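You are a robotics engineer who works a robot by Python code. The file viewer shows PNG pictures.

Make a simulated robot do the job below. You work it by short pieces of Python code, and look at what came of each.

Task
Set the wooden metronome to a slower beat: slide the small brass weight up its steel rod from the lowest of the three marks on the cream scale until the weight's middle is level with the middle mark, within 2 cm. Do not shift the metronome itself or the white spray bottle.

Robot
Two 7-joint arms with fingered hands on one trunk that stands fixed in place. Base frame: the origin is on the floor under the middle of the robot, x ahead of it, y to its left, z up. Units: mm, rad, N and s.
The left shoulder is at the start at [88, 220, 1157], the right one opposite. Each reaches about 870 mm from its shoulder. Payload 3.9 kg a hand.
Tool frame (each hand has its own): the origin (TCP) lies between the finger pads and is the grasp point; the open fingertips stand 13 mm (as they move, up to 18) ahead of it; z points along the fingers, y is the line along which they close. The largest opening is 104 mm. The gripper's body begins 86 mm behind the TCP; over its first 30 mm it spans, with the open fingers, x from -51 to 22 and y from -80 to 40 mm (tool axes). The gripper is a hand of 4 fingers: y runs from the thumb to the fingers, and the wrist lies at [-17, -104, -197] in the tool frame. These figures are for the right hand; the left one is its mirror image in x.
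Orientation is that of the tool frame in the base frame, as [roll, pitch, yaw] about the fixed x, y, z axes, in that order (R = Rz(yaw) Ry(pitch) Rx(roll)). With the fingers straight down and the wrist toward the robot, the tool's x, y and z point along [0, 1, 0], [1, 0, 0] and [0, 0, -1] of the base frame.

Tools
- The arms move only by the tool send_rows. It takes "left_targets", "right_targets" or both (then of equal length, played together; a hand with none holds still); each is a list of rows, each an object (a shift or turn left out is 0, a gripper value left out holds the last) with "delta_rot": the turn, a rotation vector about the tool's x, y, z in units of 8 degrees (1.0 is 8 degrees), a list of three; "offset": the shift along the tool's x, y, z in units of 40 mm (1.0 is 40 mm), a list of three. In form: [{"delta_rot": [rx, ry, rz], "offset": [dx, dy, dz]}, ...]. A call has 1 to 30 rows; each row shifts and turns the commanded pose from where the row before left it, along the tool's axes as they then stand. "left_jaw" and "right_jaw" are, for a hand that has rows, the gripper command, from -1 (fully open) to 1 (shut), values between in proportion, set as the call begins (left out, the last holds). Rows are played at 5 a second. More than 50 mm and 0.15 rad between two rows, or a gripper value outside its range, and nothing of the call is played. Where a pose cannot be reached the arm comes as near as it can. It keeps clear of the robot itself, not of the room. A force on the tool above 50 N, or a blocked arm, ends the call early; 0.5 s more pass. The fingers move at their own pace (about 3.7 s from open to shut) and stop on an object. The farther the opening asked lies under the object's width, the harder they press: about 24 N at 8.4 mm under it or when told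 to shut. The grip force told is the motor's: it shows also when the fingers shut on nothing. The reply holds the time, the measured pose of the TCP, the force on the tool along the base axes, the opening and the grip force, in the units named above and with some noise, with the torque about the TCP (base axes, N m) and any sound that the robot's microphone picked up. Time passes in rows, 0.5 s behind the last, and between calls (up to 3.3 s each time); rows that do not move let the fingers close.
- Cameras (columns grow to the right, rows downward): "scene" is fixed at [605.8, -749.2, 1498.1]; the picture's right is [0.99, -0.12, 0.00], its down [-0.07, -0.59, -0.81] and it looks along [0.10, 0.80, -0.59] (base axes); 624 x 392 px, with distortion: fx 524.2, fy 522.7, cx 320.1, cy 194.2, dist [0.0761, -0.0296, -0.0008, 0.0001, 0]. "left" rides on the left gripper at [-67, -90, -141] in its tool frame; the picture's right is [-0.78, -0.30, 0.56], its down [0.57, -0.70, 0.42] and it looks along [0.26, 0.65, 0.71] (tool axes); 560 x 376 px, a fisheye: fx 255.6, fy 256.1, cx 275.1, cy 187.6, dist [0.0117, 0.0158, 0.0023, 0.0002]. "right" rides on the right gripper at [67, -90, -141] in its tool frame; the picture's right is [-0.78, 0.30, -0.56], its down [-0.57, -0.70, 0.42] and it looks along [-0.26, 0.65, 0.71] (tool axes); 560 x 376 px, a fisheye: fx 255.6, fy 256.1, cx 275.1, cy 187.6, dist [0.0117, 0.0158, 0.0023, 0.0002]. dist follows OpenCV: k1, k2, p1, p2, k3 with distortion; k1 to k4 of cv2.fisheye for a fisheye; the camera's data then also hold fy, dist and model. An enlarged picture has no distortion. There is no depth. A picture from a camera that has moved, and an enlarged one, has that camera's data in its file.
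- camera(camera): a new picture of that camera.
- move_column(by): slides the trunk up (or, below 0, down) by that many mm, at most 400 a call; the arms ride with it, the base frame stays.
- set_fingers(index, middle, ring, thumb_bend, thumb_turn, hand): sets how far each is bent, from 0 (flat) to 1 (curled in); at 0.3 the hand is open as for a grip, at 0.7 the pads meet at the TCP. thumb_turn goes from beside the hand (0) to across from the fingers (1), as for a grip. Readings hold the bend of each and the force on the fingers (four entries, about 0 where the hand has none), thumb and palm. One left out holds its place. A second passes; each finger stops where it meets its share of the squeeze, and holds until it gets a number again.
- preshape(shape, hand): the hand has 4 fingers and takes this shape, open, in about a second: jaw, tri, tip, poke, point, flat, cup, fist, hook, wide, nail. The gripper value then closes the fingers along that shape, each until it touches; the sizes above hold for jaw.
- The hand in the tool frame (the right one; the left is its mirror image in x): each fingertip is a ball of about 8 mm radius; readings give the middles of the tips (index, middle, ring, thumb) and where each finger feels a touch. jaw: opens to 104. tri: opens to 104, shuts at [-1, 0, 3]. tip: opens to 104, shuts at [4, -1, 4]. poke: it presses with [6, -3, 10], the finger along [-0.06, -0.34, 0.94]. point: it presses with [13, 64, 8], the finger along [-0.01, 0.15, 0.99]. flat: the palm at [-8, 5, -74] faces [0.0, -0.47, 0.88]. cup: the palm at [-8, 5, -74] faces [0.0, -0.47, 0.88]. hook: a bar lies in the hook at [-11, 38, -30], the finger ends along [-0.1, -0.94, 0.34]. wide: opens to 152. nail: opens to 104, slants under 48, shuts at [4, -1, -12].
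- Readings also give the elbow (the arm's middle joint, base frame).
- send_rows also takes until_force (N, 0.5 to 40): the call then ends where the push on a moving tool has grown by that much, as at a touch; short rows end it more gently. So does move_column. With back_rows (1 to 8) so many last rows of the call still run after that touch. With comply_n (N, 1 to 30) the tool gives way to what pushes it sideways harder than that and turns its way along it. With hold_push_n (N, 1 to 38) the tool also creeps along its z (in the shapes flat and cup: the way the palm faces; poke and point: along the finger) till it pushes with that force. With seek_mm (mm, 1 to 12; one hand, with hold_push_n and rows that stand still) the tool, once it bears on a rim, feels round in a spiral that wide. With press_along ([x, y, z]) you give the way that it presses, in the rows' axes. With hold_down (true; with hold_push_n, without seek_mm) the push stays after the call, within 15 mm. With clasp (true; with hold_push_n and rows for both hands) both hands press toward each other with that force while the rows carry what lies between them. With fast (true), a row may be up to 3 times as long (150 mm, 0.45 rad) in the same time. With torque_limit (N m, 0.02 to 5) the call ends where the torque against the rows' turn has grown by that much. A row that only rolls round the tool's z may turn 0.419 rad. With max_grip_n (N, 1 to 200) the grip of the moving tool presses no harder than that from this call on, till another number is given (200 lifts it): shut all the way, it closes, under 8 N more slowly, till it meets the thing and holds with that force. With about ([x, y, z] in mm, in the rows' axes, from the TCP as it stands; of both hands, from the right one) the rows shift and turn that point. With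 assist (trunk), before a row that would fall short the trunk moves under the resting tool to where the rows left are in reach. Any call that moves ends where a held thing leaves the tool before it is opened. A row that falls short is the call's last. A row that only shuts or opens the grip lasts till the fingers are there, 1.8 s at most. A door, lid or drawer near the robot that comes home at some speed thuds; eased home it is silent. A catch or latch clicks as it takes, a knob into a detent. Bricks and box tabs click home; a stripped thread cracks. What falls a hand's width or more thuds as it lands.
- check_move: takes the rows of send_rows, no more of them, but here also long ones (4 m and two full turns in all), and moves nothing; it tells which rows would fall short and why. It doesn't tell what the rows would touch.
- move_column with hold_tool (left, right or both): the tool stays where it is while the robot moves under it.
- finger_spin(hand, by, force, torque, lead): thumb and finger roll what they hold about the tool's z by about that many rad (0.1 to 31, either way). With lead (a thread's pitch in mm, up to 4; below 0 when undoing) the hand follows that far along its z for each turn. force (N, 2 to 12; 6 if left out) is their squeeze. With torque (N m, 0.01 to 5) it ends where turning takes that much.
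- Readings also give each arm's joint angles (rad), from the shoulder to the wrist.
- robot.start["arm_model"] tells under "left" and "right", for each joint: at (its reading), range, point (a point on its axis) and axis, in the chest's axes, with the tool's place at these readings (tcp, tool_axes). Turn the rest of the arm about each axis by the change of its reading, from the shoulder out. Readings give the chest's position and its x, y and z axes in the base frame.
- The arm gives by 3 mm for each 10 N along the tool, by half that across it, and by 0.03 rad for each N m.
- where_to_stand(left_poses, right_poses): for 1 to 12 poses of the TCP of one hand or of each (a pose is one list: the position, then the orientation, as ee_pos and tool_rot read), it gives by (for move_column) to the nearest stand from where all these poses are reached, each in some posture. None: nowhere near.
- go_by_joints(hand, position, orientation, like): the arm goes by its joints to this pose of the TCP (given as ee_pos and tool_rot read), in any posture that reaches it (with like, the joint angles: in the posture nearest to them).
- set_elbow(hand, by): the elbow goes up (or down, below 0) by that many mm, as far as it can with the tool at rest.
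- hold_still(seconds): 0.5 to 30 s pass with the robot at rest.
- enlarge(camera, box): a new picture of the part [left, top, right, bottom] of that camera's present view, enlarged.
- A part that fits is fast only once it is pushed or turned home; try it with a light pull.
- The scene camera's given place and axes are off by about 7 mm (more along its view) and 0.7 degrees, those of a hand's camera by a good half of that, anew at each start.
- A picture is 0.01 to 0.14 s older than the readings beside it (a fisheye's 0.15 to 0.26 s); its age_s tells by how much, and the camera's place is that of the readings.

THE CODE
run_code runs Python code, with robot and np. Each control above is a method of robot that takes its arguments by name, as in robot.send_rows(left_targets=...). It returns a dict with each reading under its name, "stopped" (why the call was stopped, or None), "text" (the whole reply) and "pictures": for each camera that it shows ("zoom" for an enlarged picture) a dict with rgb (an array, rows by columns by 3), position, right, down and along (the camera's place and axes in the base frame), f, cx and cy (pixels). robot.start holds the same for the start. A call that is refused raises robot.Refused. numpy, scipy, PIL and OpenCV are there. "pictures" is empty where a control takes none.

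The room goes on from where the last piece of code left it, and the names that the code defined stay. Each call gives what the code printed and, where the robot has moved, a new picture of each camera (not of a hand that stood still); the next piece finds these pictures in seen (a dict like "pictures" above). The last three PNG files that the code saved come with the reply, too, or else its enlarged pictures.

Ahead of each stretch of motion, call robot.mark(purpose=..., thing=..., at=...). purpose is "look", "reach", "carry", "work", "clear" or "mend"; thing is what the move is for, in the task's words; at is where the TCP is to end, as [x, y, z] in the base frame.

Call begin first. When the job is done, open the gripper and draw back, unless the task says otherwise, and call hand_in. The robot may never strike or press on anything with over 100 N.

Request:
begin()

```text
The code runs in /workdir/runs/start0.
time_s: 0.0
left_ee_pos: [596.9, 107.3, 1058.3]
left_tool_rot: [-3.141, -0.002, 1.571]
left_wrist_force: [-0.5, -0.4, 0.7]
left_moment: [0.0, 0.02, -0.03]
left_finger_gap: 103.6
left_gripper_force: 0.1
left_shape: jaw
left_bend: [0.3, 0.3, 0.3, 0.3, 0.98]
left_finger forces: [0.1, 0.1, 0.0, 0.0, 0.0, 0.0]
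left_fingertips: [[-12.1, 58.7, 2.7], [10.8, 60.1, 4.2], [34.9, 60.0, -0.1], [0.4, -60.1, 0.9]]
left_joint angles: [1.091, 0.923, -0.761, 2.03, 0.913, -1.649, 1.117]
left_elbow: [317.2, 392.3, 1113.4]
right_ee_pos: [491.2, -357.7, 1124.1]
right_tool_rot: [-3.14, 0.0, 1.571]
right_wrist_force: [-0.9, -0.1, 0.5]
right_moment: [0.0, -0.01, -0.04]
right_finger_gap: 104.0
right_gripper_force: 0.1
right_shape: jaw
right_bend: [0.3, 0.3, 0.3, 0.3, 0.98]
right_finger forces: [0.0, 0.0, 0.0, 0.0, 0.0, 0.0]
right_fingertips: [[12.4, 59.0, 2.5], [-10.6, 60.2, 3.9], [-35.4, 59.2, 0.0], [0.0, -60.2, 0.9]]
right_joint angles: [0.166, 1.47, 0.374, 2.225, 1.408, -1.55, 0.656]
right_elbow: [116.6, -507.9, 1133.9]
trunk travel left (down, up): [-599.0, 341.0]
chest position: [1.0, -0.6, 1147.1]
chest axes: [[1.0, -0.0002, -0.0002], [0.0002, 1.0, 0.0001], [0.0002, -0.0001, 1.0]]
at 0 s; pictures: scene, right, left
```

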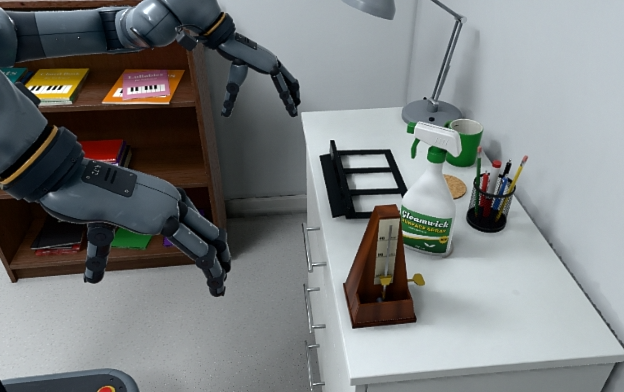

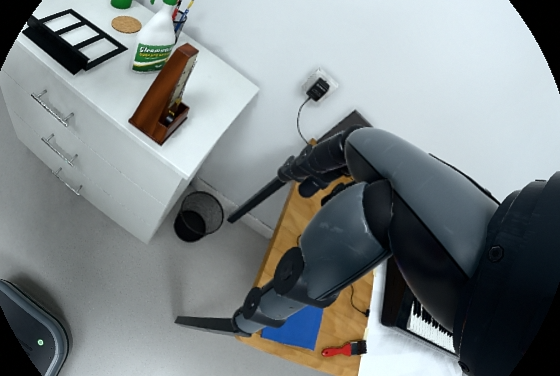

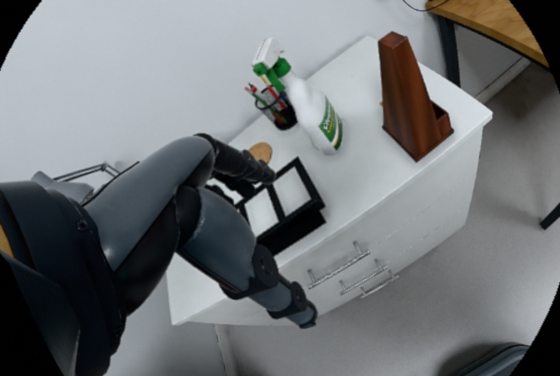

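```python
from PIL import Image
import cv2
print(robot.start.keys())
for k,v in robot.start['pictures'].items():
    print(k,{a:b for a,b in v.items() if a!='rgb'})
print(robot.start['arm_model'])
z1=robot.enlarge(camera='scene',box=[320,190,460,340])
z2=robot.enlarge(camera='right',box=[110,30,230,160])
z3=robot.enlarge(camera='left',box=[350,20,490,170])
for z in (z1,z2,z3):
    print({a:b for a,b in z['pictures']['zoom'].items() if a!='rgb'}, z['pictures']['zoom']['rgb'].shape)
```

```text
dict_keys(['stopped', 'text', 'time_s', 'left_ee_pos', 'left_tool_rot', 'left_wrist_force', 'left_moment', 'left_finger_gap', 'left_gripper_force', 'left_shape', 'left_bend', 'left_finger forces', 'left_fingertips', 'left_joint angles', 'left_elbow', 'right_ee_pos', 'right_tool_rot', 'right_wrist_force', 'right_moment', 'right_finger_gap', 'right_gripper_force', 'right_shape', 'right_bend', 'right_finger forces', 'right_fingertips', 'right_joint angles', 'right_elbow', 'trunk travel left (down, up)', 'chest position', 'chest axes', 'pictures', 'arm_model'])
scene {'position': array([ 605.8, -749.2, 1498.1]), 'right': array([ 0.993, -0.118,  0.   ]), 'down': array([-0.0696, -0.5854, -0.8078]), 'along': array([ 0.0953,  0.8021, -0.5895]), 'f': 524.2, 'cx': 320.1, 'cy': 194.2, 'fy': 522.7, 'dist': array([ 0.0761, -0.0296, -0.0008,  0.0001,  0.    ]), 'model': 'radial', 'age_s': 0.121}
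right {'position': array([ 398.5, -290.7, 1265.7]), 'right': array([ 0.2962, -0.7766,  0.5561]), 'down': array([-0.7007, -0.5723, -0.4261]), 'along': array([ 0.6492, -0.2634, -0.7136]), 'f': 255.6, 'cx': 275.1, 'cy': 187.6, 'fy': 256.1, 'dist': array([0.0117, 0.0158, 0.0023, 0.0002]), 'model': 'fisheye', 'age_s': 0.198}
left {'position': array([ 507. ,   39. , 1197.2]), 'right': array([-0.2951, -0.7755, -0.5581]), 'down': array([-0.7013,  0.5725, -0.4247]), 'along': array([ 0.6489,  0.266 , -0.7128]), 'f': 255.6, 'cx': 275.1, 'cy': 187.6, 'fy': 256.1, 'dist': array([0.0117, 0.0158, 0.0023, 0.0002]), 'model': 'fisheye', 'age_s': 0.24}
{'left': {'at': [1.09083, 0.92328, -0.76061, 2.02929, 0.91211, -1.64916, 1.11771], 'range': [[-1.15192, 2.96706], [-0.40143, 2.56563], [-2.56563, 2.56563], [0.03491, 2.51327], [-2.86234, 2.86234], [-2.00713, 2.00713], [-3.00197, 3.00197]], 'point': [[69.8, 153.6, 0.1], [88.0, 219.9, 10.6], [150.5, 277.9, -5.5], [316.9, 393.2, -35.0], [378.1, 304.5, -0.9], [492.1, 123.7, 107.8], [525.2, 123.7, 63.9]], 'axis': [[0.0001, -0.9554, -0.2954], [0.4616, -0.2621, 0.8475], [-0.7202, -0.6684, 0.1856], [0.0569, -0.3236, -0.9445], [-0.3012, 0.8964, -0.3253], [-0.7179, -0.4376, -0.5414], [-0.6021, 0.0001, 0.7984]], 'slides': [False, False, False, False, False, False, False], 'tcp': [596.6, 106.8, -88.7], 'tool_axes': [[0.0001, 1.0, 0.0], [1.0, -0.0001, 0.0004], [0.0004, 0.0, -1.0]]}, 'right': {'at': [0.16546, 1.46904, 0.3742, 2.22495, 1.40831, -1.54915, 0.65572], 'range': [[-1.15192, 2.96706], [-0.40143, 2.56563], [-2.56563, 2.56563], [0.03491, 2.51327], [-2.86234, 2.86234], [-2.00713, 2.00713], [-3.00197, 3.00197]], 'point': [[69.8, -153.5, 0.1], [73.2, -222.9, 0.4], [78.8, -309.0, -8.0], [117.5, -509.9, -12.4], [205.1, -466.7, 44.7], [384.6, -374.1, 173.9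], [417.7, -374.1, 130.0]], 'axis': [[-0.0001, -0.9553, 0.2956], [-0.9863, -0.0487, -0.1576], [0.0644, -0.9933, -0.0963], [-0.5019, -0.1157, 0.8572], [0.6452, 0.6099, 0.4601], [0.4873, -0.7924, 0.3671], [0.6022, 0.0005, -0.7983]], 'slides': [False, False, False, False, False, False, False], 'tcp': [489.1, -357.2, -22.6], 'tool_axes': [[-0.0007, 1.0, 0.0002], [1.0, 0.0007, 0.0005], [0.0005, 0.0002, -1.0]]}}
{'position': array([ 605.8, -749.2, 1498.1]), 'right': array([ 0.993, -0.118,  0.   ]), 'down': array([-0.0696, -0.5854, -0.8078]), 'along': array([ 0.0953,  0.8021, -0.5895]), 'f': 1360.0, 'cx': 131.5, 'cy': 10.9, 'age_s': 0.121} (388, 624, 3)
{'position': array([ 398.5, -290.7, 1265.7]), 'right': array([ 0.2962, -0.7766,  0.5561]), 'down': array([-0.7007, -0.5723, -0.4261]), 'along': array([ 0.6492, -0.2634, -0.7136]), 'f': 780.9, 'cx': 688.3, 'cy': 645.1, 'age_s': 0.198} (560, 560, 3)
{'position': array([ 507. ,   39. , 1197.2]), 'right': array([-0.2951, -0.7755, -0.5581]), 'down': array([-0.7013,  0.5725, -0.4247]), 'along': array([ 0.6489,  0.266 , -0.7128]), 'f': 551.6, 'cx': -166.8, 'cy': 582.2, 'age_s': 0.24} (560, 560, 3)
at 0 s; pictures: 002_zoom.png, 003_zoom.png, 004_zoom.png
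```

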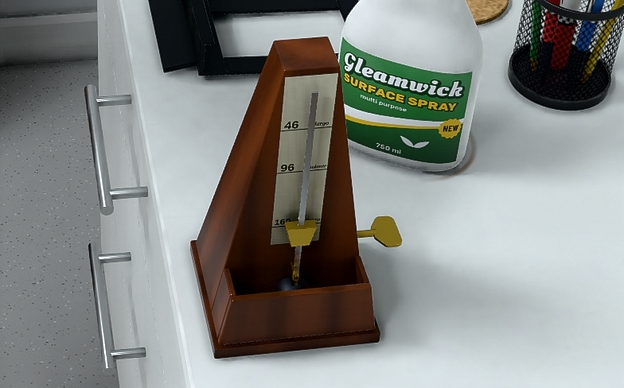

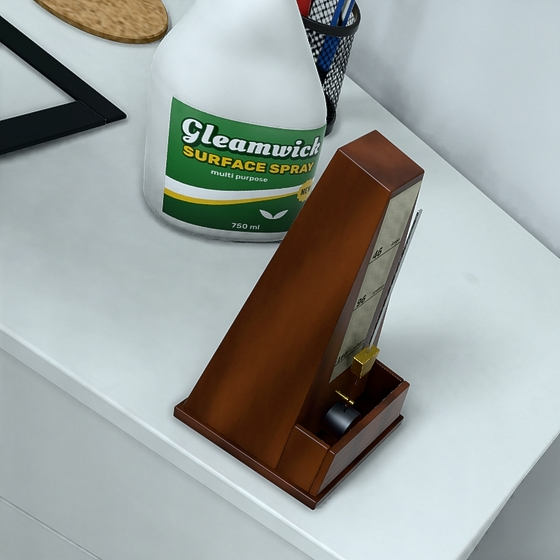

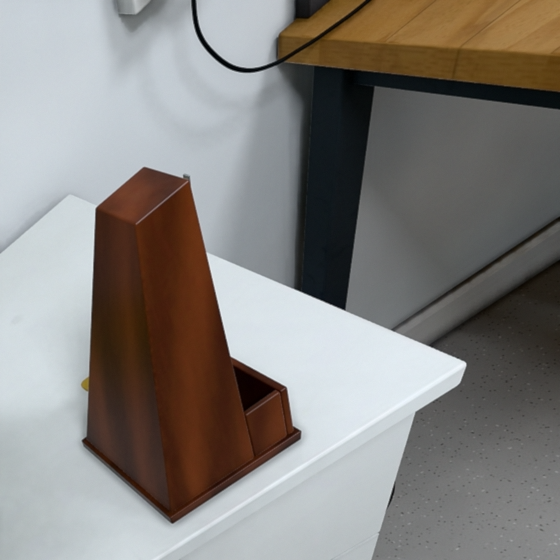

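```python
Z1,Z2,Z3=[z['pictures']['zoom'] for z in (z1,z2,z3)]
Z4=robot.enlarge(camera='scene',box=[335,255,435,318])['pictures']['zoom']
Z5=robot.enlarge(camera='scene',box=[335,200,435,263])['pictures']['zoom']
Z6=robot.enlarge(camera='right',box=[140,60,210,130])['pictures']['zoom']
for z in (Z4,Z5,Z6):
    print({a:b for a,b in z.items() if a!='rgb'}, z['rgb'].shape)
def up(z,name,s=2,box=None):
    im=Image.fromarray(z['rgb'])
    if box: im=im.crop(box)
    im.resize((im.width*s,im.height*s),Image.LANCZOS).save(name)
up(Z4,'a.png');up(Z5,'b.png');up(Z6,'c.png')
```

```text
{'position': array([ 605.8, -749.2, 1498.1]), 'right': array([ 0.993, -0.118,  0.   ]), 'down': array([-0.0696, -0.5854, -0.8078]), 'along': array([ 0.0953,  0.8021, -0.5895]), 'f': 3234.7, 'cx': -86.8, 'cy': -375.0, 'age_s': 0.121} (388, 624, 3)
{'position': array([ 605.8, -749.2, 1498.1]), 'right': array([ 0.993, -0.118,  0.   ]), 'down': array([-0.0696, -0.5854, -0.8078]), 'along': array([ 0.0953,  0.8021, -0.5895]), 'f': 3226.4, 'cx': -86.3, 'cy': -36.2, 'age_s': 0.121} (388, 624, 3)
{'position': array([ 398.5, -290.7, 1265.7]), 'right': array([ 0.2962, -0.7766,  0.5561]), 'down': array([-0.7007, -0.5723, -0.4261]), 'along': array([ 0.6492, -0.2634, -0.7136]), 'f': 1506.0, 'cx': 958.4, 'cy': 907.6, 'age_s': 0.198} (560, 560, 3)
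at 0 s; pictures: a.png, b.png, c.png
```

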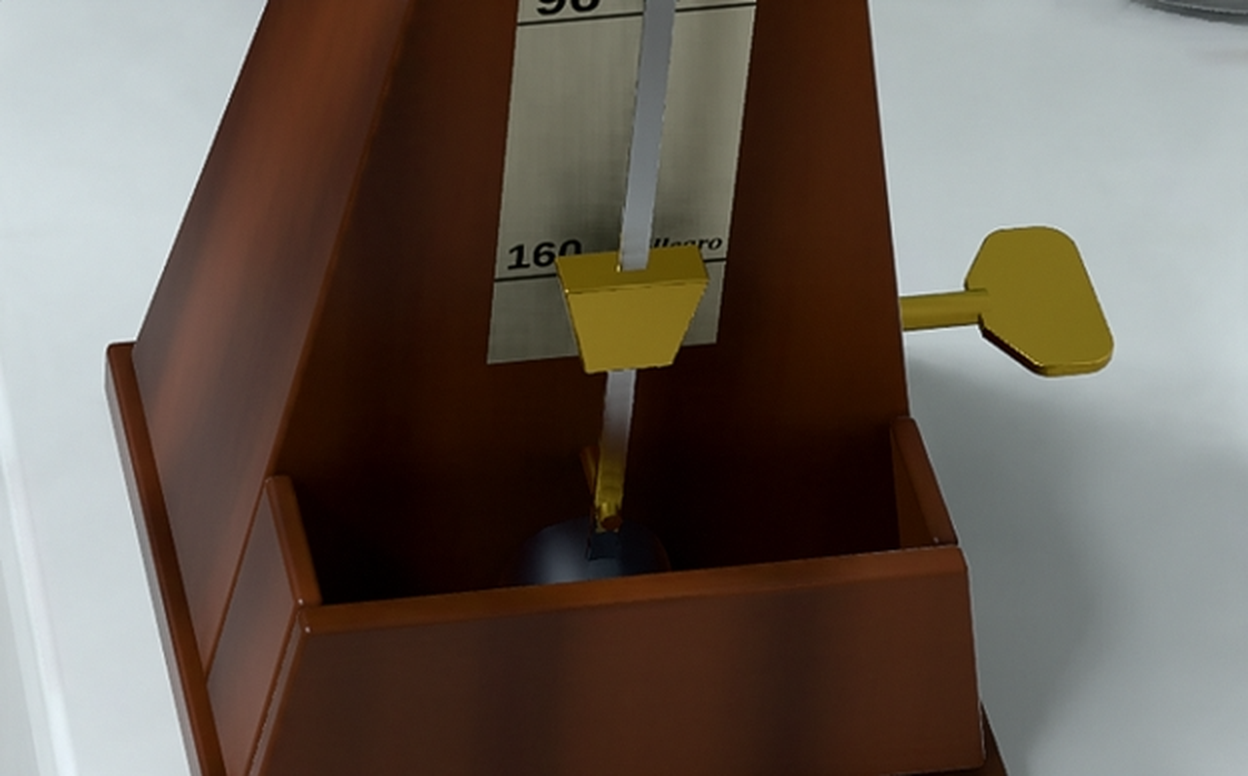

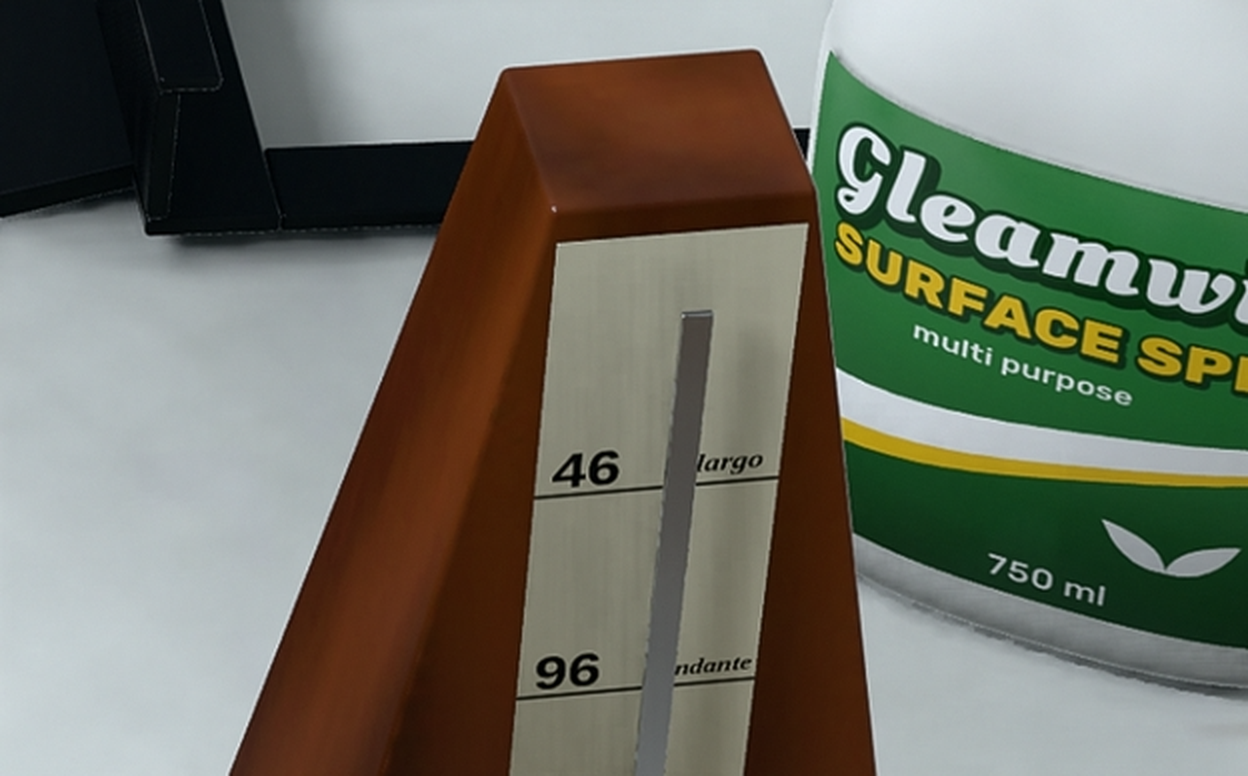

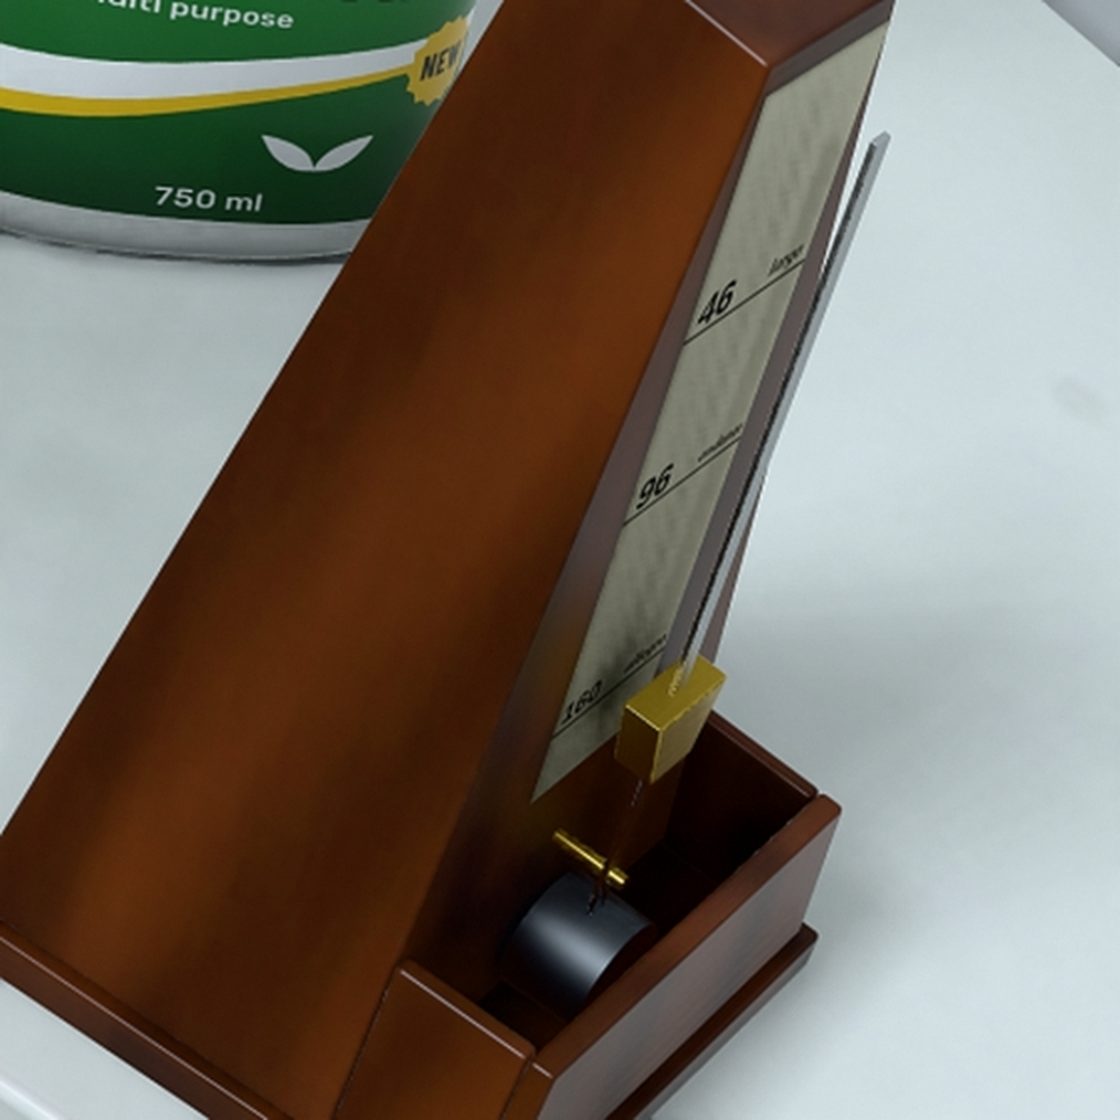

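```python
from scipy.spatial.transform import Rotation as Rot
from scipy.optimize import least_squares
np.set_printoptions(precision=2,suppress=True,linewidth=150)
def nrm(z,u,v,s=1):
    u=(u+0.5)/s-0.5; v=(v+0.5)/s-0.5
    return np.array([(u-z['cx'])/z['f'],(v-z['cy'])/z['f'],1.0])
def camR(z):
    M=np.array([z['right'],z['down'],z['along']]).T
    U,S,Vt=np.linalg.svd(M); return U@Vt
cams={'s':Z1,'r':Z2,'l':Z3}
obs={
'tfl':[('s',nrm(Z5,553,209,2)),('r',nrm(Z6,768,66,2)),('l',nrm(Z3,188,181))],
'tbl':[('s',nrm(Z5,503,70,2)),('r',nrm(Z2,338,149)),('l',nrm(Z3,135,224))],
'tbr':[('s',nrm(Z5,759,49,2)),('r',nrm(Z2,375,129)),('l',nrm(Z3,96,207))],
'tfr':[('s',nrm(Z5,815,190,2)),('r',nrm(Z2,424,172)),('l',nrm(Z3,144,167))],
'stl':[('s',nrm(Z5,557,243,2)),('r',nrm(Z6,765,97,2))],
'str':[('s',nrm(Z5,808,223,2)),('r',nrm(Z6,886,20,2))],
'46l':[('s',nrm(Z5,534,497,2)),('r',nrm(Z6,684,343,2))],
'46r':[('s',nrm(Z5,778,478,2)),('r',nrm(Z6,802,263,2))],
'96l':[('s',nrm(Z5,516,699,2)),('r',nrm(Z6,624,525,2))],
'96r':[('s',nrm(Z5,755,678,2)),('r',nrm(Z6,740,441,2))],
'160l':[('s',nrm(Z4,495,280,2)),('r',nrm(Z6,553,736,2))],
'sbl':[('s',nrm(Z4,487,364,2)),('r',nrm(Z6,531,803,2))],
'rodtop':[('s',nrm(Z5,697,313,2)),('r',nrm(Z6,881,137,2)),('l',nrm(Z3,186,176))],
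'wtfl':[('s',nrm(Z4,567,292,2)),('r',nrm(Z6,661,729,2))],
'wtfr':[('s',nrm(Z4,709,281,2)),('r',nrm(Z6,726,677,2))],
'wtbl':[('s',nrm(Z4,556,257,2)),('r',nrm(Z6,625,705,2))],
'wbfl':[('s',nrm(Z4,587,373,2)),('r',nrm(Z6,650,783,2))],
'wbfr':[('s',nrm(Z4,671,366,2)),('r',nrm(Z6,688,752,2))],
'piv':[('s',nrm(Z4,610,522,2)),('r',nrm(Z6,624,880,2))],
'boxfl':[('s',nrm(Z4,305,630,2)),('r',nrm(Z6,551,1078,2))],
'boxfr':[('s',nrm(Z4,964,568,2)),('r',nrm(Z6,840,808,2))],
'bfl':[('s',nrm(Z1,215,349)),('r',nrm(Z2,314,502)),('l',nrm(Z3,300,432))],
'bbl':[('s',nrm(Z1,191,241)),('r',nrm(Z2,174,407)),('l',nrm(Z3,172,516))],
'bfr':[('s',nrm(Z1,380,333)),('r',nrm(Z2,404,417))],
}
def tri(rays):
    A=np.zeros((3,3));b=np.zeros(3)
    for p,d in rays:
        d=d/np.linalg.norm(d);M=np.eye(3)-np.outer(d,d);A+=M;b+=M@p
    x=np.linalg.solve(A,b)
    return x,[np.linalg.norm(np.cross(x-p,d/np.linalg.norm(d))) for p,d in rays]
P0={}
for k,o in obs.items():
    x,e=tri([(cams[c]['position'],camR(cams[c])@n) for c,n in o]);P0[k]=x
    print(k,x,np.array(e))
names=list(obs); cn=list(cams)
sig={'s':(4,0.007),'r':(2.5,0.005),'l':(2.5,0.005)}
def res(x):
    r=[];C={}
    for i,c in enumerate(cn):
        d=x[6*i:6*i+6]; C[c]=(cams[c]['position']+d[:3],Rot.from_rotvec(d[3:]).as_matrix()@camR(cams[c]))
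        r+=list(d[:3]/sig[c][0])+list(d[3:]/sig[c][1])
    P=dict(zip(names,x[6*len(cn):].reshape(-1,3)))
    for k in names:
        for c,n in obs[k]:
            q=C[c][1].T@(P[k]-C[c][0]); r+=list((q/np.linalg.norm(q)-n/np.linalg.norm(n))/0.0008)
    for a,b in [('tfl','tbl'),('tfl','tfr'),('tbl','tbr'),('bfl','bbl'),('bfl','bfr'),('boxfl','boxfr')]:
        r.append((P[a][2]-P[b][2])/0.7)
    return np.array(r)
sol=least_squares(res,np.r_[np.zeros(18),np.concatenate([P0[k] for k in names])],x_scale='jac')
print(sol.cost);print(sol.x[:18].reshape(3,6)*[1,1,1,57.3,57.3,57.3])
P=dict(zip(names,sol.x[18:].reshape(-1,3)))
for k in names: print(k,P[k])
cov=np.linalg.inv(sol.jac.T@sol.jac); i=18+3*names.index('wtfl'); print(np.sqrt(np.diag(cov)[i:i+3]))
```

```text
tfl [ 771.01 -139.74  994.4 ] [4.23 6.38 5.03]
tbl [ 770.45 -110.79  994.58] [3.91 5.91 4.67]
tbr [ 803.56 -110.78  994.98] [3.78 5.86 5.08]
tfr [ 804.11 -139.9   994.26] [4.29 6.38 5.16]
stl [ 766.8  -148.15  998.64] [1.83 1.83]
str [ 798.49 -147.54  998.26] [1.84 1.84]
46l [ 766.4  -148.65  957.89] [1.84 1.84]
46r [ 798.02 -148.31  957.33] [1.98 1.98]
96l [ 766.11 -149.02  923.64] [1.87 1.87]
96r [ 797.72 -148.85  923.38] [2.12 2.12]
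160l [ 766.04 -149.29  877.81] [1.67 1.67]
sbl [ 765.84 -149.5   862.19] [1.68 1.68]
rodtop [ 787.64 -150.19  984.89] [4.06 6.53 5.24]
wtfl [ 772.49 -161.77  887.26] [1.7 1.7]
wtfr [ 791.5  -161.71  886.82] [1.8 1.8]
wtbl [ 772.28 -155.48  887.17] [1.92 1.92]
wbfl [ 776.21 -161.85  871.87] [1.69 1.69]
wbfr [ 787.56 -161.77  871.56] [1.81 1.81]
piv [ 781.49 -161.81  842.93] [1.49 1.49]
boxfl [ 736.57 -177.18  843.96] [1.94 1.94]
boxfr [ 826.35 -176.74  844.05] [1.69 1.69]
bfl [ 731.61 -172.38  791.1 ] [3.63 6.02 3.57]
bbl [729.74 -75.74 793.35] [2.97 4.76 2.54]
bfr [ 835.77 -180.59  803.98] [1.89 1.89]
12.506390215222433
[[ 2.33 -4.12 -1.31 -0.37  0.03 -0.17]
 [ 1.78  2.3  -4.88 -0.18  0.1   0.04]
 [-2.69 -0.69  5.4  -0.21  0.03 -0.15]]
tfl [ 773.6  -144.02  990.74]
tbl [ 773.24 -114.76  990.77]
tbr [ 806.53 -114.61  991.08]
tfr [ 806.97 -144.04  990.62]
stl [ 774.09 -144.88  986.34]
str [ 806.32 -144.27  985.91]
46l [ 773.82 -145.42  944.64]
46r [ 805.96 -145.13  944.  ]
96l [ 773.63 -145.84  909.55]
96r [ 805.75 -145.74  909.2 ]
160l [ 773.72 -146.1   862.63]
sbl [ 773.56 -146.33  846.61]
rodtop [ 790.26 -154.46  981.28]
wtfl [ 780.22 -158.85  872.41]
wtfr [ 799.55 -158.82  871.93]
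wtbl [ 779.98 -152.47  872.2 ]
wbfl [ 784.05 -158.95  856.64]
wbfr [ 795.58 -158.9   856.28]
piv [ 789.54 -158.9   827.  ]
boxfl [ 743.61 -174.7   828.09]
boxfr [ 835.18 -174.2   828.13]
bfl [ 733.71 -177.19  785.88]
bbl [732.61 -79.39 786.04]
bfr [ 845.37 -177.95  786.19]
[3.2  2.35 3.8 ]
at 0 s; pictures: none, as the robot has not moved
```

```python
W=np.array([789.8,-155.7,864.2])
def Rtool(a,yaw=0):
    a=np.radians(a)
    z=np.array([0,np.cos(a),-np.sin(a)]);y=np.array([1.,0,0]);x=np.cross(y,z)
    return Rot.from_euler('z',yaw,degrees=True).as_matrix()@np.array([x,y,z]).T
def rpy(R): return Rot.from_matrix(R).as_euler('xyz')
for a in (10,20,30,40,50,60):
    R=Rtool(a)
    poses=[list(W-R[:,2]*d+[0,0,h])+list(rpy(R)) for d,h in((80,0),(4,0),(4,47),(80,47))]
    r=robot.where_to_stand(right_poses=[[float(v) for v in p] for p in poses])
    print(a,r['text'])
Zh=robot.enlarge(camera='scene',box=[60,160,260,310])['pictures']['zoom']
Zh2=robot.enlarge(camera='scene',box=[200,20,320,130])['pictures']['zoom']
Zh3=robot.enlarge(camera='right',box=[200,110,440,350])['pictures']['zoom']
```

```text
10 by: None
20 by: None
30 by: None
40 by: None
50 by: None
60 by: None
at 0 s; pictures: scene, 014_zoom.png, 015_zoom.png, 016_zoom.png
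```

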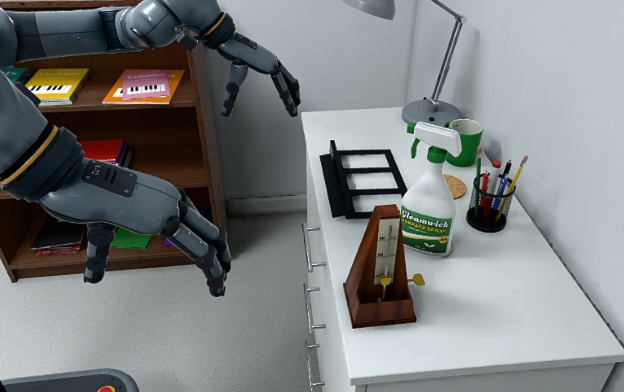

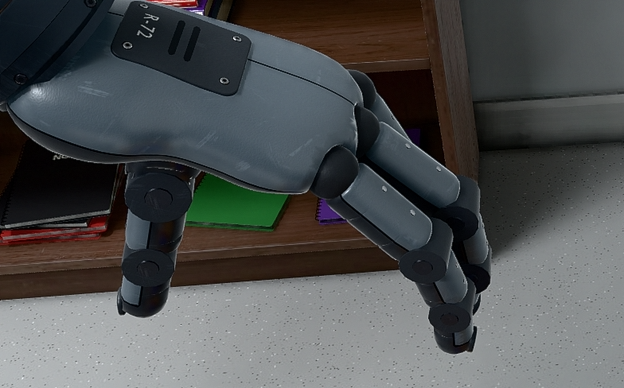

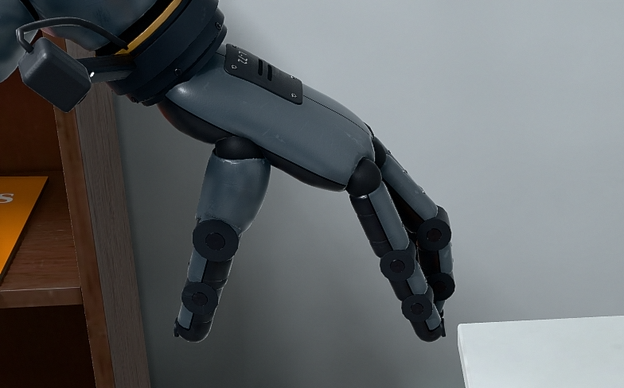

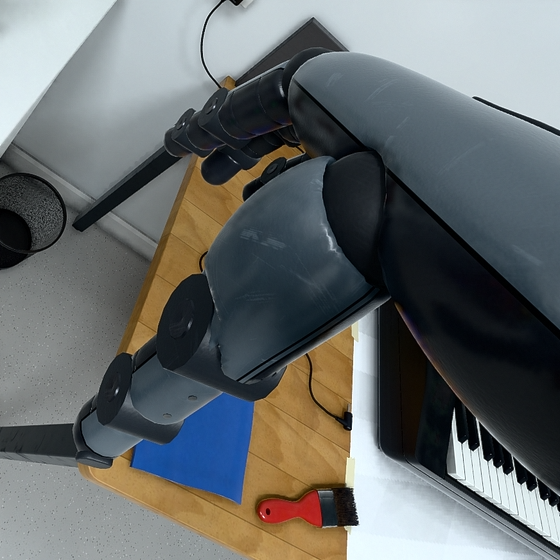

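```python
AM=robot.start['arm_model']
chest0=np.array(robot.start['chest position'])
def fk(q,hand='right',chest=chest0):
    m=AM[hand];R=np.eye(3);t=np.zeros(3);pts=[]
    for i in range(7):
        p=np.array(m['point'][i]);a=np.array(m['axis'][i]);a=a/np.linalg.norm(a)
        pts.append(R@p+t+chest)
        Ri=Rot.from_rotvec(a*(q[i]-m['at'][i])).as_matrix()
        t=R@(p-Ri@p)+t;R=R@Ri
    T=np.array(m['tool_axes']).T
    return R@np.array(m['tcp'])+t+chest,R@T,np.array(pts)
def ik(p,R,q0,hand='right',dz=0,w=0.5):
    rg=np.array(AM[hand]['range'])
    def f(q):
        pp,RR,_=fk(q,hand,chest0+[0,0,dz])
        return np.r_[pp-p,300*Rot.from_matrix(RR@R.T).as_rotvec(),w*(q-q0)]
    s=least_squares(f,np.clip(q0,rg[:,0]+.02,rg[:,1]-.02),bounds=(rg[:,0]+.01,rg[:,1]-.01))
    return s.x,np.linalg.norm(s.fun[:6])
qr=np.array(robot.start['right_joint angles'])
print(fk(qr)[0])
for a in (0,20,40,60):
  for yaw in (0,-15):
    for dz in (0,-120,-200,-280):
        R=Rtool(a,yaw);q,e=ik(W,R,qr,dz=dz)
        print(a,yaw,dz,q,round(e,1),fk(q,chest=chest0+[0,0,dz])[2][[3,5]].ravel())
for a in (0,20,40,60):
  for yaw in (0,-10,-20,-30):
    R=Rtool(a,yaw)
    r=robot.where_to_stand(right_poses=[[float(v) for v in list(W)+list(rpy(R))]])
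    print(a,yaw,r['text'])
```

```text
[ 490.02 -357.95 1124.74]
0 0 0 [ 0.98  0.3   0.46  0.36  1.56 -1.1  -0.22] 33.8 [ 342.21 -275.   1026.08  650.1  -341.15  866.8 ]
0 0 -120 [ 1.01  0.35  0.31  0.57  1.6  -1.13  0.06] 0.0 [ 347.39 -280.54  919.26  685.38 -352.26  847.41]
0 0 -200 [ 0.95  0.39  0.19  0.89  1.6  -1.07  0.36] 0.0 [ 337.99 -293.58  827.06  685.39 -352.26  847.41]
0 0 -280 [ 1.01  0.45  0.13  0.99  1.57 -1.06  0.55] 0.0 [ 344.97 -303.44  768.2   685.38 -352.26  847.41]
0 -15 0 [ 0.82  0.21  0.4   0.61  1.62 -0.87 -0.17] 0.0 [ 316.62 -261.09  981.22  638.07 -318.54  847.41]
0 -15 -120 [ 0.67  0.31  0.08  1.17  1.49 -0.71  0.44] 0.0 [ 286.57 -289.94  834.76  638.07 -318.54  847.41]
0 -15 -200 [ 0.71  0.39  0.02  1.32  1.37 -0.7   0.74] 0.0 [ 294.08 -307.42  769.88  638.07 -318.53  847.41]
0 -15 -280 [ 0.8   0.45 -0.    1.38  1.26 -0.75  0.96] 0.0 [ 310.88 -316.33  715.84  638.07 -318.53  847.42]
20 0 0 [ 1.05  0.36  0.09  0.36  1.57 -1.   -0.19] 10.1 [ 353.59 -275.26 1050.89  674.42 -342.31  920.05]
20 0 -120 [ 0.93  0.43  0.01  0.88  1.45 -1.05  0.28] 0.0 [ 335.64 -300.22  906.48  685.39 -346.15  915.65]
20 0 -200 [ 0.99  0.49 -0.03  1.    1.43 -1.09  0.47] 0.0 [ 341.11 -312.15  846.23  685.38 -346.15  915.65]
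20 0 -280 [ 1.1   0.54 -0.04  1.01  1.41 -1.14  0.59] 0.0 [ 352.9  -315.51  801.61  685.38 -346.14  915.65]
20 -15 0 [ 1.05  0.78 -1.53  0.97  0.89  0.35  1.96] 0.0 [ 323.59 -362.61 1061.73  639.61 -312.59  915.64]
20 -15 -120 [ 0.71  0.44 -0.12  1.28  1.15 -0.76  0.75] 0.0 [ 292.81 -317.11  853.25  639.65 -312.63  915.65]
20 -15 -200 [ 0.79  0.51 -0.13  1.36  1.1  -0.85  0.92] 0.0 [ 307.66 -327.83  798.64  639.65 -312.62  915.65]
20 -15 -280 [ 0.91  0.56 -0.13  1.37  1.09 -0.95  1.03] 0.0 [ 326.84 -333.47  754.89  639.65 -312.62  915.65]
40 0 0 [ 0.93  0.39 -0.17  0.75  1.28 -0.92  0.14] 0.0 [ 336.73 -285.59 1020.55  685.38 -317.07  977.68]
40 0 -120 [ 0.96  0.51 -0.21  1.02  1.23 -1.06  0.44] 0.0 [ 337.67 -312.89  919.3   685.39 -317.07  977.68]
40 0 -200 [ 1.07  0.56 -0.21  1.05  1.23 -1.15  0.54] 0.0 [ 349.02 -317.69  871.89  685.38 -317.06  977.68]
40 0 -280 [ 1.22  0.59 -0.21  0.99  1.24 -1.24  0.6 ] 0.0 [ 362.08 -312.57  836.98  685.38 -317.06  977.68]
40 -15 0 [ 0.72  0.4  -0.27  1.12  0.91 -0.74  0.7 ] 0.0 [ 295.9  -301.74  969.37  647.18 -284.54  977.68]
40 -15 -120 [ 0.81  0.52 -0.28  1.3   0.89 -0.94  0.9 ] 0.0 [ 311.17 -325.19  881.89  647.17 -284.53  977.68]
40 -15 -200 [ 0.92  0.58 -0.27  1.33  0.93 -1.05  0.98] 0.0 [ 328.29 -332.54  836.89  647.17 -284.53  977.68]
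40 -15 -280 [ 1.08  0.62 -0.27  1.29  0.98 -1.16  1.02] 0.0 [ 346.35 -331.46  800.99  647.17 -284.53  977.68]
60 0 0 [ 0.93  0.44 -0.42  0.93  0.98 -0.93  0.4 ] 0.0 [ 334.3  -293.27 1019.99  685.39 -268.52 1026.03]
60 0 -120 [ 1.04  0.54 -0.4   1.08  1.   -1.13  0.54] 0.0 [ 346.9  -310.54  938.77  685.38 -268.52 1026.03]
60 0 -200 [ 1.17  0.57 -0.39  1.06  1.03 -1.24  0.57] 0.0 [ 359.63 -309.    898.47  685.38 -268.52 1026.03]
60 0 -280 [ 1.35  0.58 -0.38  0.95  1.07 -1.34  0.57] 0.0 [ 370.77 -296.07  870.    685.38 -268.52 1026.03]
60 -15 0 [ 0.83  0.44 -0.46  1.11  0.64 -0.91  0.87] 0.0 [ 315.83 -298.64  993.27  659.74 -237.64 1026.03]
60 -15 -120 [ 0.96  0.54 -0.45  1.24  0.73 -1.13  0.94] 0.0 [ 335.29 -317.1   917.64  659.74 -237.64 1026.03]
60 -15 -200 [ 1.09  0.59 -0.44  1.24  0.81 -1.25  0.95] 0.0 [ 351.07 -317.8   878.32  659.74 -237.64 1026.02]
60 -15 -280 [ 1.27  0.61 -0.43  1.15  0.87 -1.35  0.94] 0.0 [ 365.05 -308.41  847.62  659.74 -237.64 1026.02]
solution.py:74: UserWarning: Gimbal lock detected. Setting third angle to zero since it is not possible to uniquely determine all angles.
0 0 by: None
0 -10 by: -300.0
0 -20 by: -300.0
0 -30 by: -300.0
20 0 by: None
20 -10 by: -200.0
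20 -20 by: -200.0
20 -30 by: -200.0
40 0 by: None
40 -10 by: -100.0
40 -20 by: -100.0
40 -30 by: -100.0
60 0 by: None
60 -10 by: -100.0
60 -20 by: -100.0
60 -30 by: -100.0
at 0 s; pictures: scene
```

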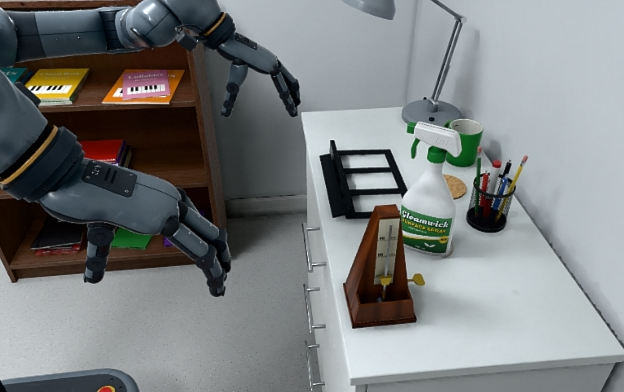

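```python
def pose(r,h='right'):
    return np.array(r[h+'_ee_pos'],float),Rot.from_euler('xyz',r[h+'_tool_rot']).as_matrix()
def rows_from(p,R,path):
    rows=[]
    for p1,R1 in path:
        rows.append({'offset':[float(v) for v in R.T@(p1-p)/40],'delta_rot':[float(v) for v in np.degrees(Rot.from_matrix(R.T@R1).as_rotvec())/8]})
        p,R=p1,R1
    return rows
p0,R0=pose(robot.start)
for a in (25,35,45):
  for yaw in (0,-4,-8):
    R=Rtool(a,yaw)
    r=robot.check_move(right_targets=rows_from(p0,R0,[(W-80*R[:,2],R),(W-4*R[:,2],R),(W-4*R[:,2]+[0,0,47],R)]))
    print(a,yaw,r['text'])
    r=robot.where_to_stand(right_poses=[[float(v) for v in list(W-4*R[:,2]+[0,0,h])+list(rpy(R))] for h in (0,47)])
    print('   ',r['text'])
```

```text
25 0 right hand would fall short: row 1, 2 (row 1: the arm is stretched; short by 11.0 mm and 0.035 rad; another posture of the arm reaches the last pose; with assist the robot looks for a place from which the rows are in reach)
right fingertips at the last pose, as now bent (base frame): [[847.0, -151.0, 923.0], [848.0, -160.0, 902.0], [847.0, -174.0, 882.0], [728.0, -158.0, 913.0]]
    by: None
25 -4 every row is in reach
right fingertips at the last pose, as now bent (base frame): [[847.0, -155.0, 923.0], [848.0, -164.0, 902.0], [846.0, -178.0, 882.0], [728.0, -154.0, 913.0]]
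    by: -200.0
25 -8 every row is in reach
right fingertips at the last pose, as now bent (base frame): [[847.0, -159.0, 923.0], [847.0, -168.0, 902.0], [844.0, -182.0, 882.0], [728.0, -150.0, 913.0]]
    by: -200.0
35 0 every row is in reach
right fingertips at the last pose, as now bent (base frame): [[847.0, -149.0, 922.0], [848.0, -161.0, 903.0], [847.0, -179.0, 885.0], [728.0, -158.0, 913.0]]
    by: None
35 -4 every row is in reach
right fingertips at the last pose, as now bent (base frame): [[847.0, -153.0, 922.0], [848.0, -166.0, 903.0], [846.0, -183.0, 885.0], [728.0, -153.0, 913.0]]
    by: None
35 -8 every row is in reach
right fingertips at the last pose, as now bent (base frame): [[847.0, -157.0, 922.0], [847.0, -170.0, 903.0], [843.0, -187.0, 885.0], [728.0, -149.0, 913.0]]
    by: -100.0
45 0 every row is in reach
right fingertips at the last pose, as now bent (base frame): [[847.0, -147.0, 921.0], [848.0, -163.0, 904.0], [847.0, -183.0, 890.0], [728.0, -157.0, 914.0]]
    by: None
45 -4 every row is in reach
right fingertips at the last pose, as now bent (base frame): [[848.0, -151.0, 921.0], [848.0, -167.0, 904.0], [845.0, -187.0, 890.0], [728.0, -153.0, 914.0]]
    by: -100.0
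45 -8 every row is in reach
right fingertips at the last pose, as now bent (base frame): [[848.0, -156.0, 921.0], [847.0, -171.0, 904.0], [843.0, -191.0, 890.0], [729.0, -149.0, 914.0]]
    by: -100.0
at 0 s; pictures: scene
```

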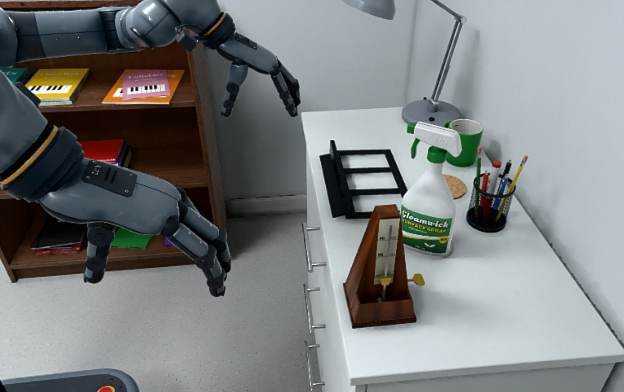

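```python
robot.mark(purpose='reach',thing='small brass weight',at=[790,-210,900])
r=robot.preshape(shape='tip',hand='right')
print(r['text'])
r=robot.move_column(by=-140)
print(r['text'])
```

```text
time_s: 0.9
left_ee_pos: [596.8, 107.4, 1058.3]
left_tool_rot: [-3.141, -0.002, 1.571]
left_wrist_force: [0.1, -0.6, 0.7]
left_moment: [0.0, 0.02, 0.0]
left_finger_gap: 103.6
left_gripper_force: 0.0
left_shape: jaw
left_bend: [0.3, 0.3, 0.3, 0.3, 0.98]
left_finger forces: [0.1, 0.0, 0.0, 0.1, 0.1, 0.0]
left_fingertips: [[-12.1, 58.7, 2.7], [10.8, 60.1, 4.2], [34.9, 60.0, -0.1], [0.4, -60.1, 0.9]]
left_joint angles: [1.091, 0.923, -0.761, 2.03, 0.913, -1.649, 1.117]
left_elbow: [317.2, 392.3, 1113.4]
right_ee_pos: [491.2, -357.6, 1124.2]
right_tool_rot: [-3.14, 0.0, 1.571]
right_wrist_force: [0.0, 0.6, -0.8]
right_moment: [0.0, 0.02, 0.01]
right_finger_gap: 98.3
right_gripper_force: 0.1
right_shape: tip
right_bend: [0.32, 0.9, 0.93, 0.3, 0.98]
right_finger forces: [0.0, 0.1, 0.1, 0.1, 0.0, 0.0]
right_fingertips: [[12.0, 57.7, 2.8], [-11.3, -2.3, -41.3], [-30.3, -6.7, -50.5], [0.0, -60.2, 0.9]]
right_joint angles: [0.166, 1.47, 0.375, 2.225, 1.408, -1.55, 0.656]
right_elbow: [116.6, -507.9, 1133.9]
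trunk travel left (down, up): [-599.0, 341.0]
chest position: [0.9, -0.6, 1147.1]
chest axes: [[1.0, 0.0001, -0.0001], [-0.0001, 1.0, 0.0001], [0.0001, -0.0001, 1.0]]
time_s: 3.3
left_ee_pos: [596.2, 106.7, 917.0]
left_tool_rot: [-3.141, -0.002, 1.571]
left_wrist_force: [0.1, -0.4, -0.5]
left_moment: [0.05, -0.02, -0.01]
left_finger_gap: 103.6
left_gripper_force: 0.0
left_shape: jaw
left_bend: [0.3, 0.3, 0.3, 0.3, 0.98]
left_finger forces: [0.1, 0.0, 0.0, 0.0, 0.0, 0.0]
left_fingertips: [[-12.1, 58.7, 2.7], [10.8, 60.1, 4.2], [34.9, 60.0, -0.1], [0.4, -60.1, 0.9]]
left_joint angles: [1.091, 0.925, -0.761, 2.028, 0.913, -1.648, 1.117]
left_elbow: [316.9, 393.2, 971.5]
right_ee_pos: [488.4, -357.7, 984.0]
right_tool_rot: [-3.141, 0.0, 1.571]
right_wrist_force: [-0.1, 0.2, 0.3]
right_moment: [0.0, -0.03, -0.01]
right_finger_gap: 97.9
right_gripper_force: 0.1
right_shape: tip
right_bend: [0.32, 0.93, 0.95, 0.3, 0.98]
right_finger forces: [0.0, 0.0, 0.1, 0.0, 0.1, 0.1]
right_fingertips: [[12.0, 57.7, 2.8], [-10.5, -3.6, -46.0], [-30.6, -7.0, -54.2], [0.0, -60.2, 0.9]]
right_joint angles: [0.168, 1.466, 0.375, 2.225, 1.408, -1.553, 0.654]
right_elbow: [118.9, -510.2, 991.0]
trunk travel left (down, up): [-459.0, 481.0]
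chest position: [0.1, 1.0, 1006.0]
chest axes: [[1.0, 0.0, 0.0003], [0.0, 1.0, 0.0], [-0.0003, 0.0, 1.0]]
at 3 s; pictures: scene, right, left
```

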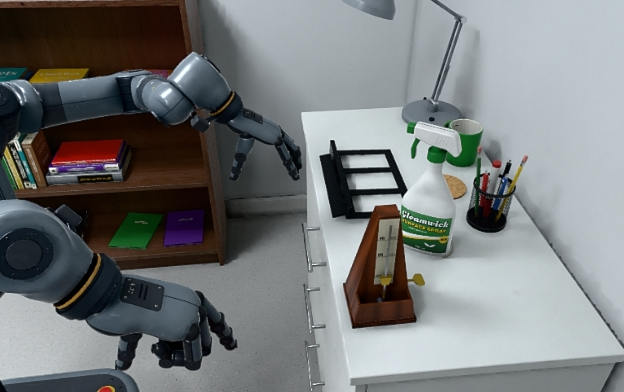

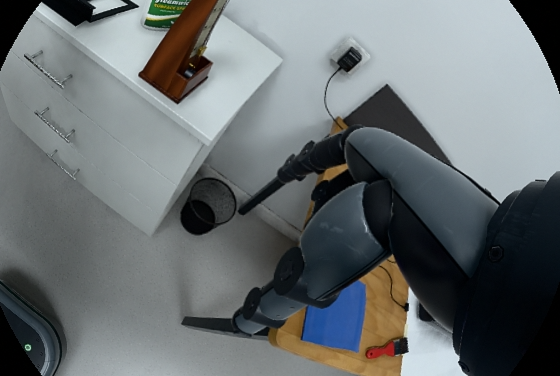

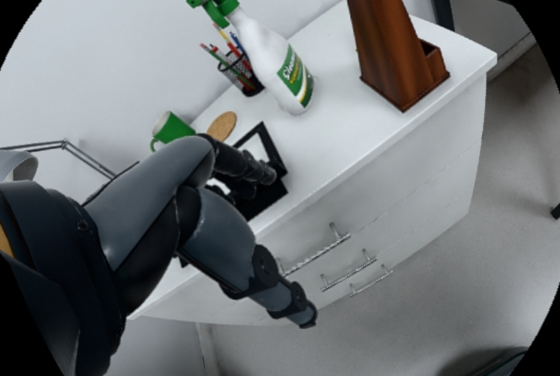

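```python
Z7=robot.enlarge(camera='right',box=[135,0,245,110])['pictures']['zoom']
r7=r
p0,R0=pose(r)
Rg=Rtool(30,0)
pin=np.array([4,-1,4.])
ppre=W-Rg@pin-50*Rg[:,2]
def bez(p0,R0,p1,R1,n,c=None):
    c=(p0+p1)/2 if c is None else c
    rv=Rot.from_matrix(R0.T@R1).as_rotvec();out=[]
    for i in range(1,n+1):
        t=i/n;s=t*t*(3-2*t)
        out.append(((1-s)**2*p0+2*s*(1-s)*c+s*s*p1,R0@Rot.from_rotvec(rv*s).as_matrix()))
    return out
path=bez(p0,R0,ppre,Rg,18,np.array([720,-310,950.]))
rows=rows_from(p0,R0,path)
print(ppre,max(np.linalg.norm(x['offset'])*40 for x in rows),max(np.linalg.norm(x['delta_rot'])*8 for x in rows))
c=robot.check_move(right_targets=rows);print(c['text'])
if 'every row is in reach' in c['text']:
    robot.mark(purpose='reach',thing='small brass weight',at=[float(v) for v in ppre])
    r=robot.send_rows(right_targets=rows,right_jaw=0.25)
    print(r['text'])
```

```text
[ 790.8  -204.47  887.74] 30.745421802301006 4.979424963897964
every row is in reach
right fingertips at the last pose, as now bent (base frame): [[850.0, -195.0, 897.0], [789.0, -249.0, 901.0], [785.0, -266.0, 889.0], [732.0, -203.0, 887.0]]
time_s: 7.2
left_ee_pos: [597.4, 106.2, 918.0]
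left_tool_rot: [-3.141, -0.002, 1.571]
left_wrist_force: [-0.4, -0.7, 0.4]
left_moment: [-0.04, -0.01, -0.01]
left_finger_gap: 103.6
left_gripper_force: 0.1
left_shape: jaw
left_bend: [0.3, 0.3, 0.3, 0.3, 0.98]
left_finger forces: [0.0, 0.1, 0.0, 0.0, 0.0, 0.0]
left_fingertips: [[-12.1, 58.7, 2.7], [10.8, 60.1, 4.2], [34.9, 60.0, -0.1], [0.4, -60.1, 0.9]]
left_joint angles: [1.091, 0.923, -0.761, 2.03, 0.913, -1.648, 1.119]
left_elbow: [316.9, 393.2, 971.5]
right_ee_pos: [791.6, -204.3, 889.0]
right_tool_rot: [-3.141, -1.052, 1.573]
right_wrist_force: [0.6, 0.5, -0.2]
right_moment: [0.01, -0.02, 0.01]
right_finger_gap: 40.3
right_gripper_force: 0.1
right_shape: tip
right_bend: [0.56, 0.93, 0.95, 0.54, 1.0]
right_finger forces: [0.0, 0.1, 0.0, 0.0, 0.1, 0.0]
right_fingertips: [[9.3, 25.1, 3.7], [-10.2, -3.9, -46.1], [-30.6, -7.0, -54.2], [1.0, -28.0, 1.6]]
right_joint angles: [1.052, 0.649, -0.264, 0.855, 1.6, -1.059, 0.323]
right_elbow: [341.0, -341.3, 938.1]
right joints allow a turn about the tool's z of: [0.873, -0.349]
trunk travel left (down, up): [-459.0, 481.0]
chest position: [0.5, 0.8, 1006.0]
chest axes: [[1.0, 0.0, -0.0002], [0.0, 1.0, 0.0002], [0.0002, -0.0002, 1.0]]
at 7 s; pictures: scene, right, 057_zoom.png
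```

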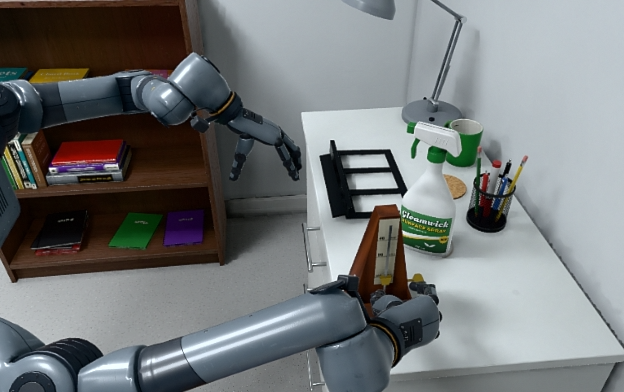

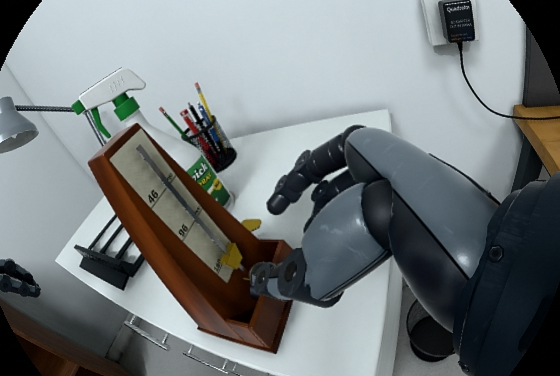

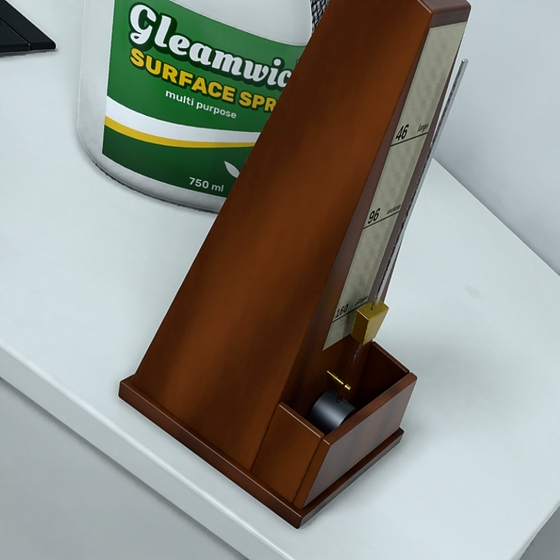

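```python
r8=r
Z8=robot.enlarge(camera='right',box=[175,195,295,315])['pictures']['zoom']
Z9=robot.enlarge(camera='right',box=[80,115,210,245])['pictures']['zoom']
Z10=robot.enlarge(camera='right',box=[185,235,310,360])['pictures']['zoom']
up(Z8,'a.png');up(Z9,'b.png');up(Z10,'c.png')
for z in (Z7,Z8,Z9,Z10):
    print({a:b for a,b in z.items() if a!='rgb'})
```

```text
{'position': array([ 398.3, -290.5, 1125.6]), 'right': array([ 0.3 , -0.77,  0.56]), 'down': array([-0.7 , -0.57, -0.43]), 'along': array([ 0.65, -0.26, -0.71]), 'f': 815.0, 'cx': 634.8, 'cy': 815.5, 'age_s': 0.198}
{'position': array([ 704.5, -293.7, 1016. ]), 'right': array([ 0.3 , -0.87, -0.4 ]), 'down': array([-0.7 ,  0.08, -0.71]), 'along': array([ 0.65,  0.49, -0.58]), 'f': 1033.2, 'cx': 468.4, 'cy': -30.2, 'age_s': 0.201}
{'position': array([ 704.5, -293.7, 1016. ]), 'right': array([ 0.3 , -0.87, -0.4 ]), 'down': array([-0.7 ,  0.08, -0.71]), 'along': array([ 0.65,  0.49, -0.58]), 'f': 789.0, 'cx': 765.1, 'cy': 310.8, 'age_s': 0.201}
{'position': array([ 704.5, -293.7, 1016. ]), 'right': array([ 0.3 , -0.87, -0.4 ]), 'down': array([-0.7 ,  0.08, -0.71]), 'along': array([ 0.65,  0.49, -0.58]), 'f': 876.5, 'cx': 399.0, 'cy': -164.8, 'age_s': 0.201}
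at 7 s; pictures: a.png, b.png, c.png
```

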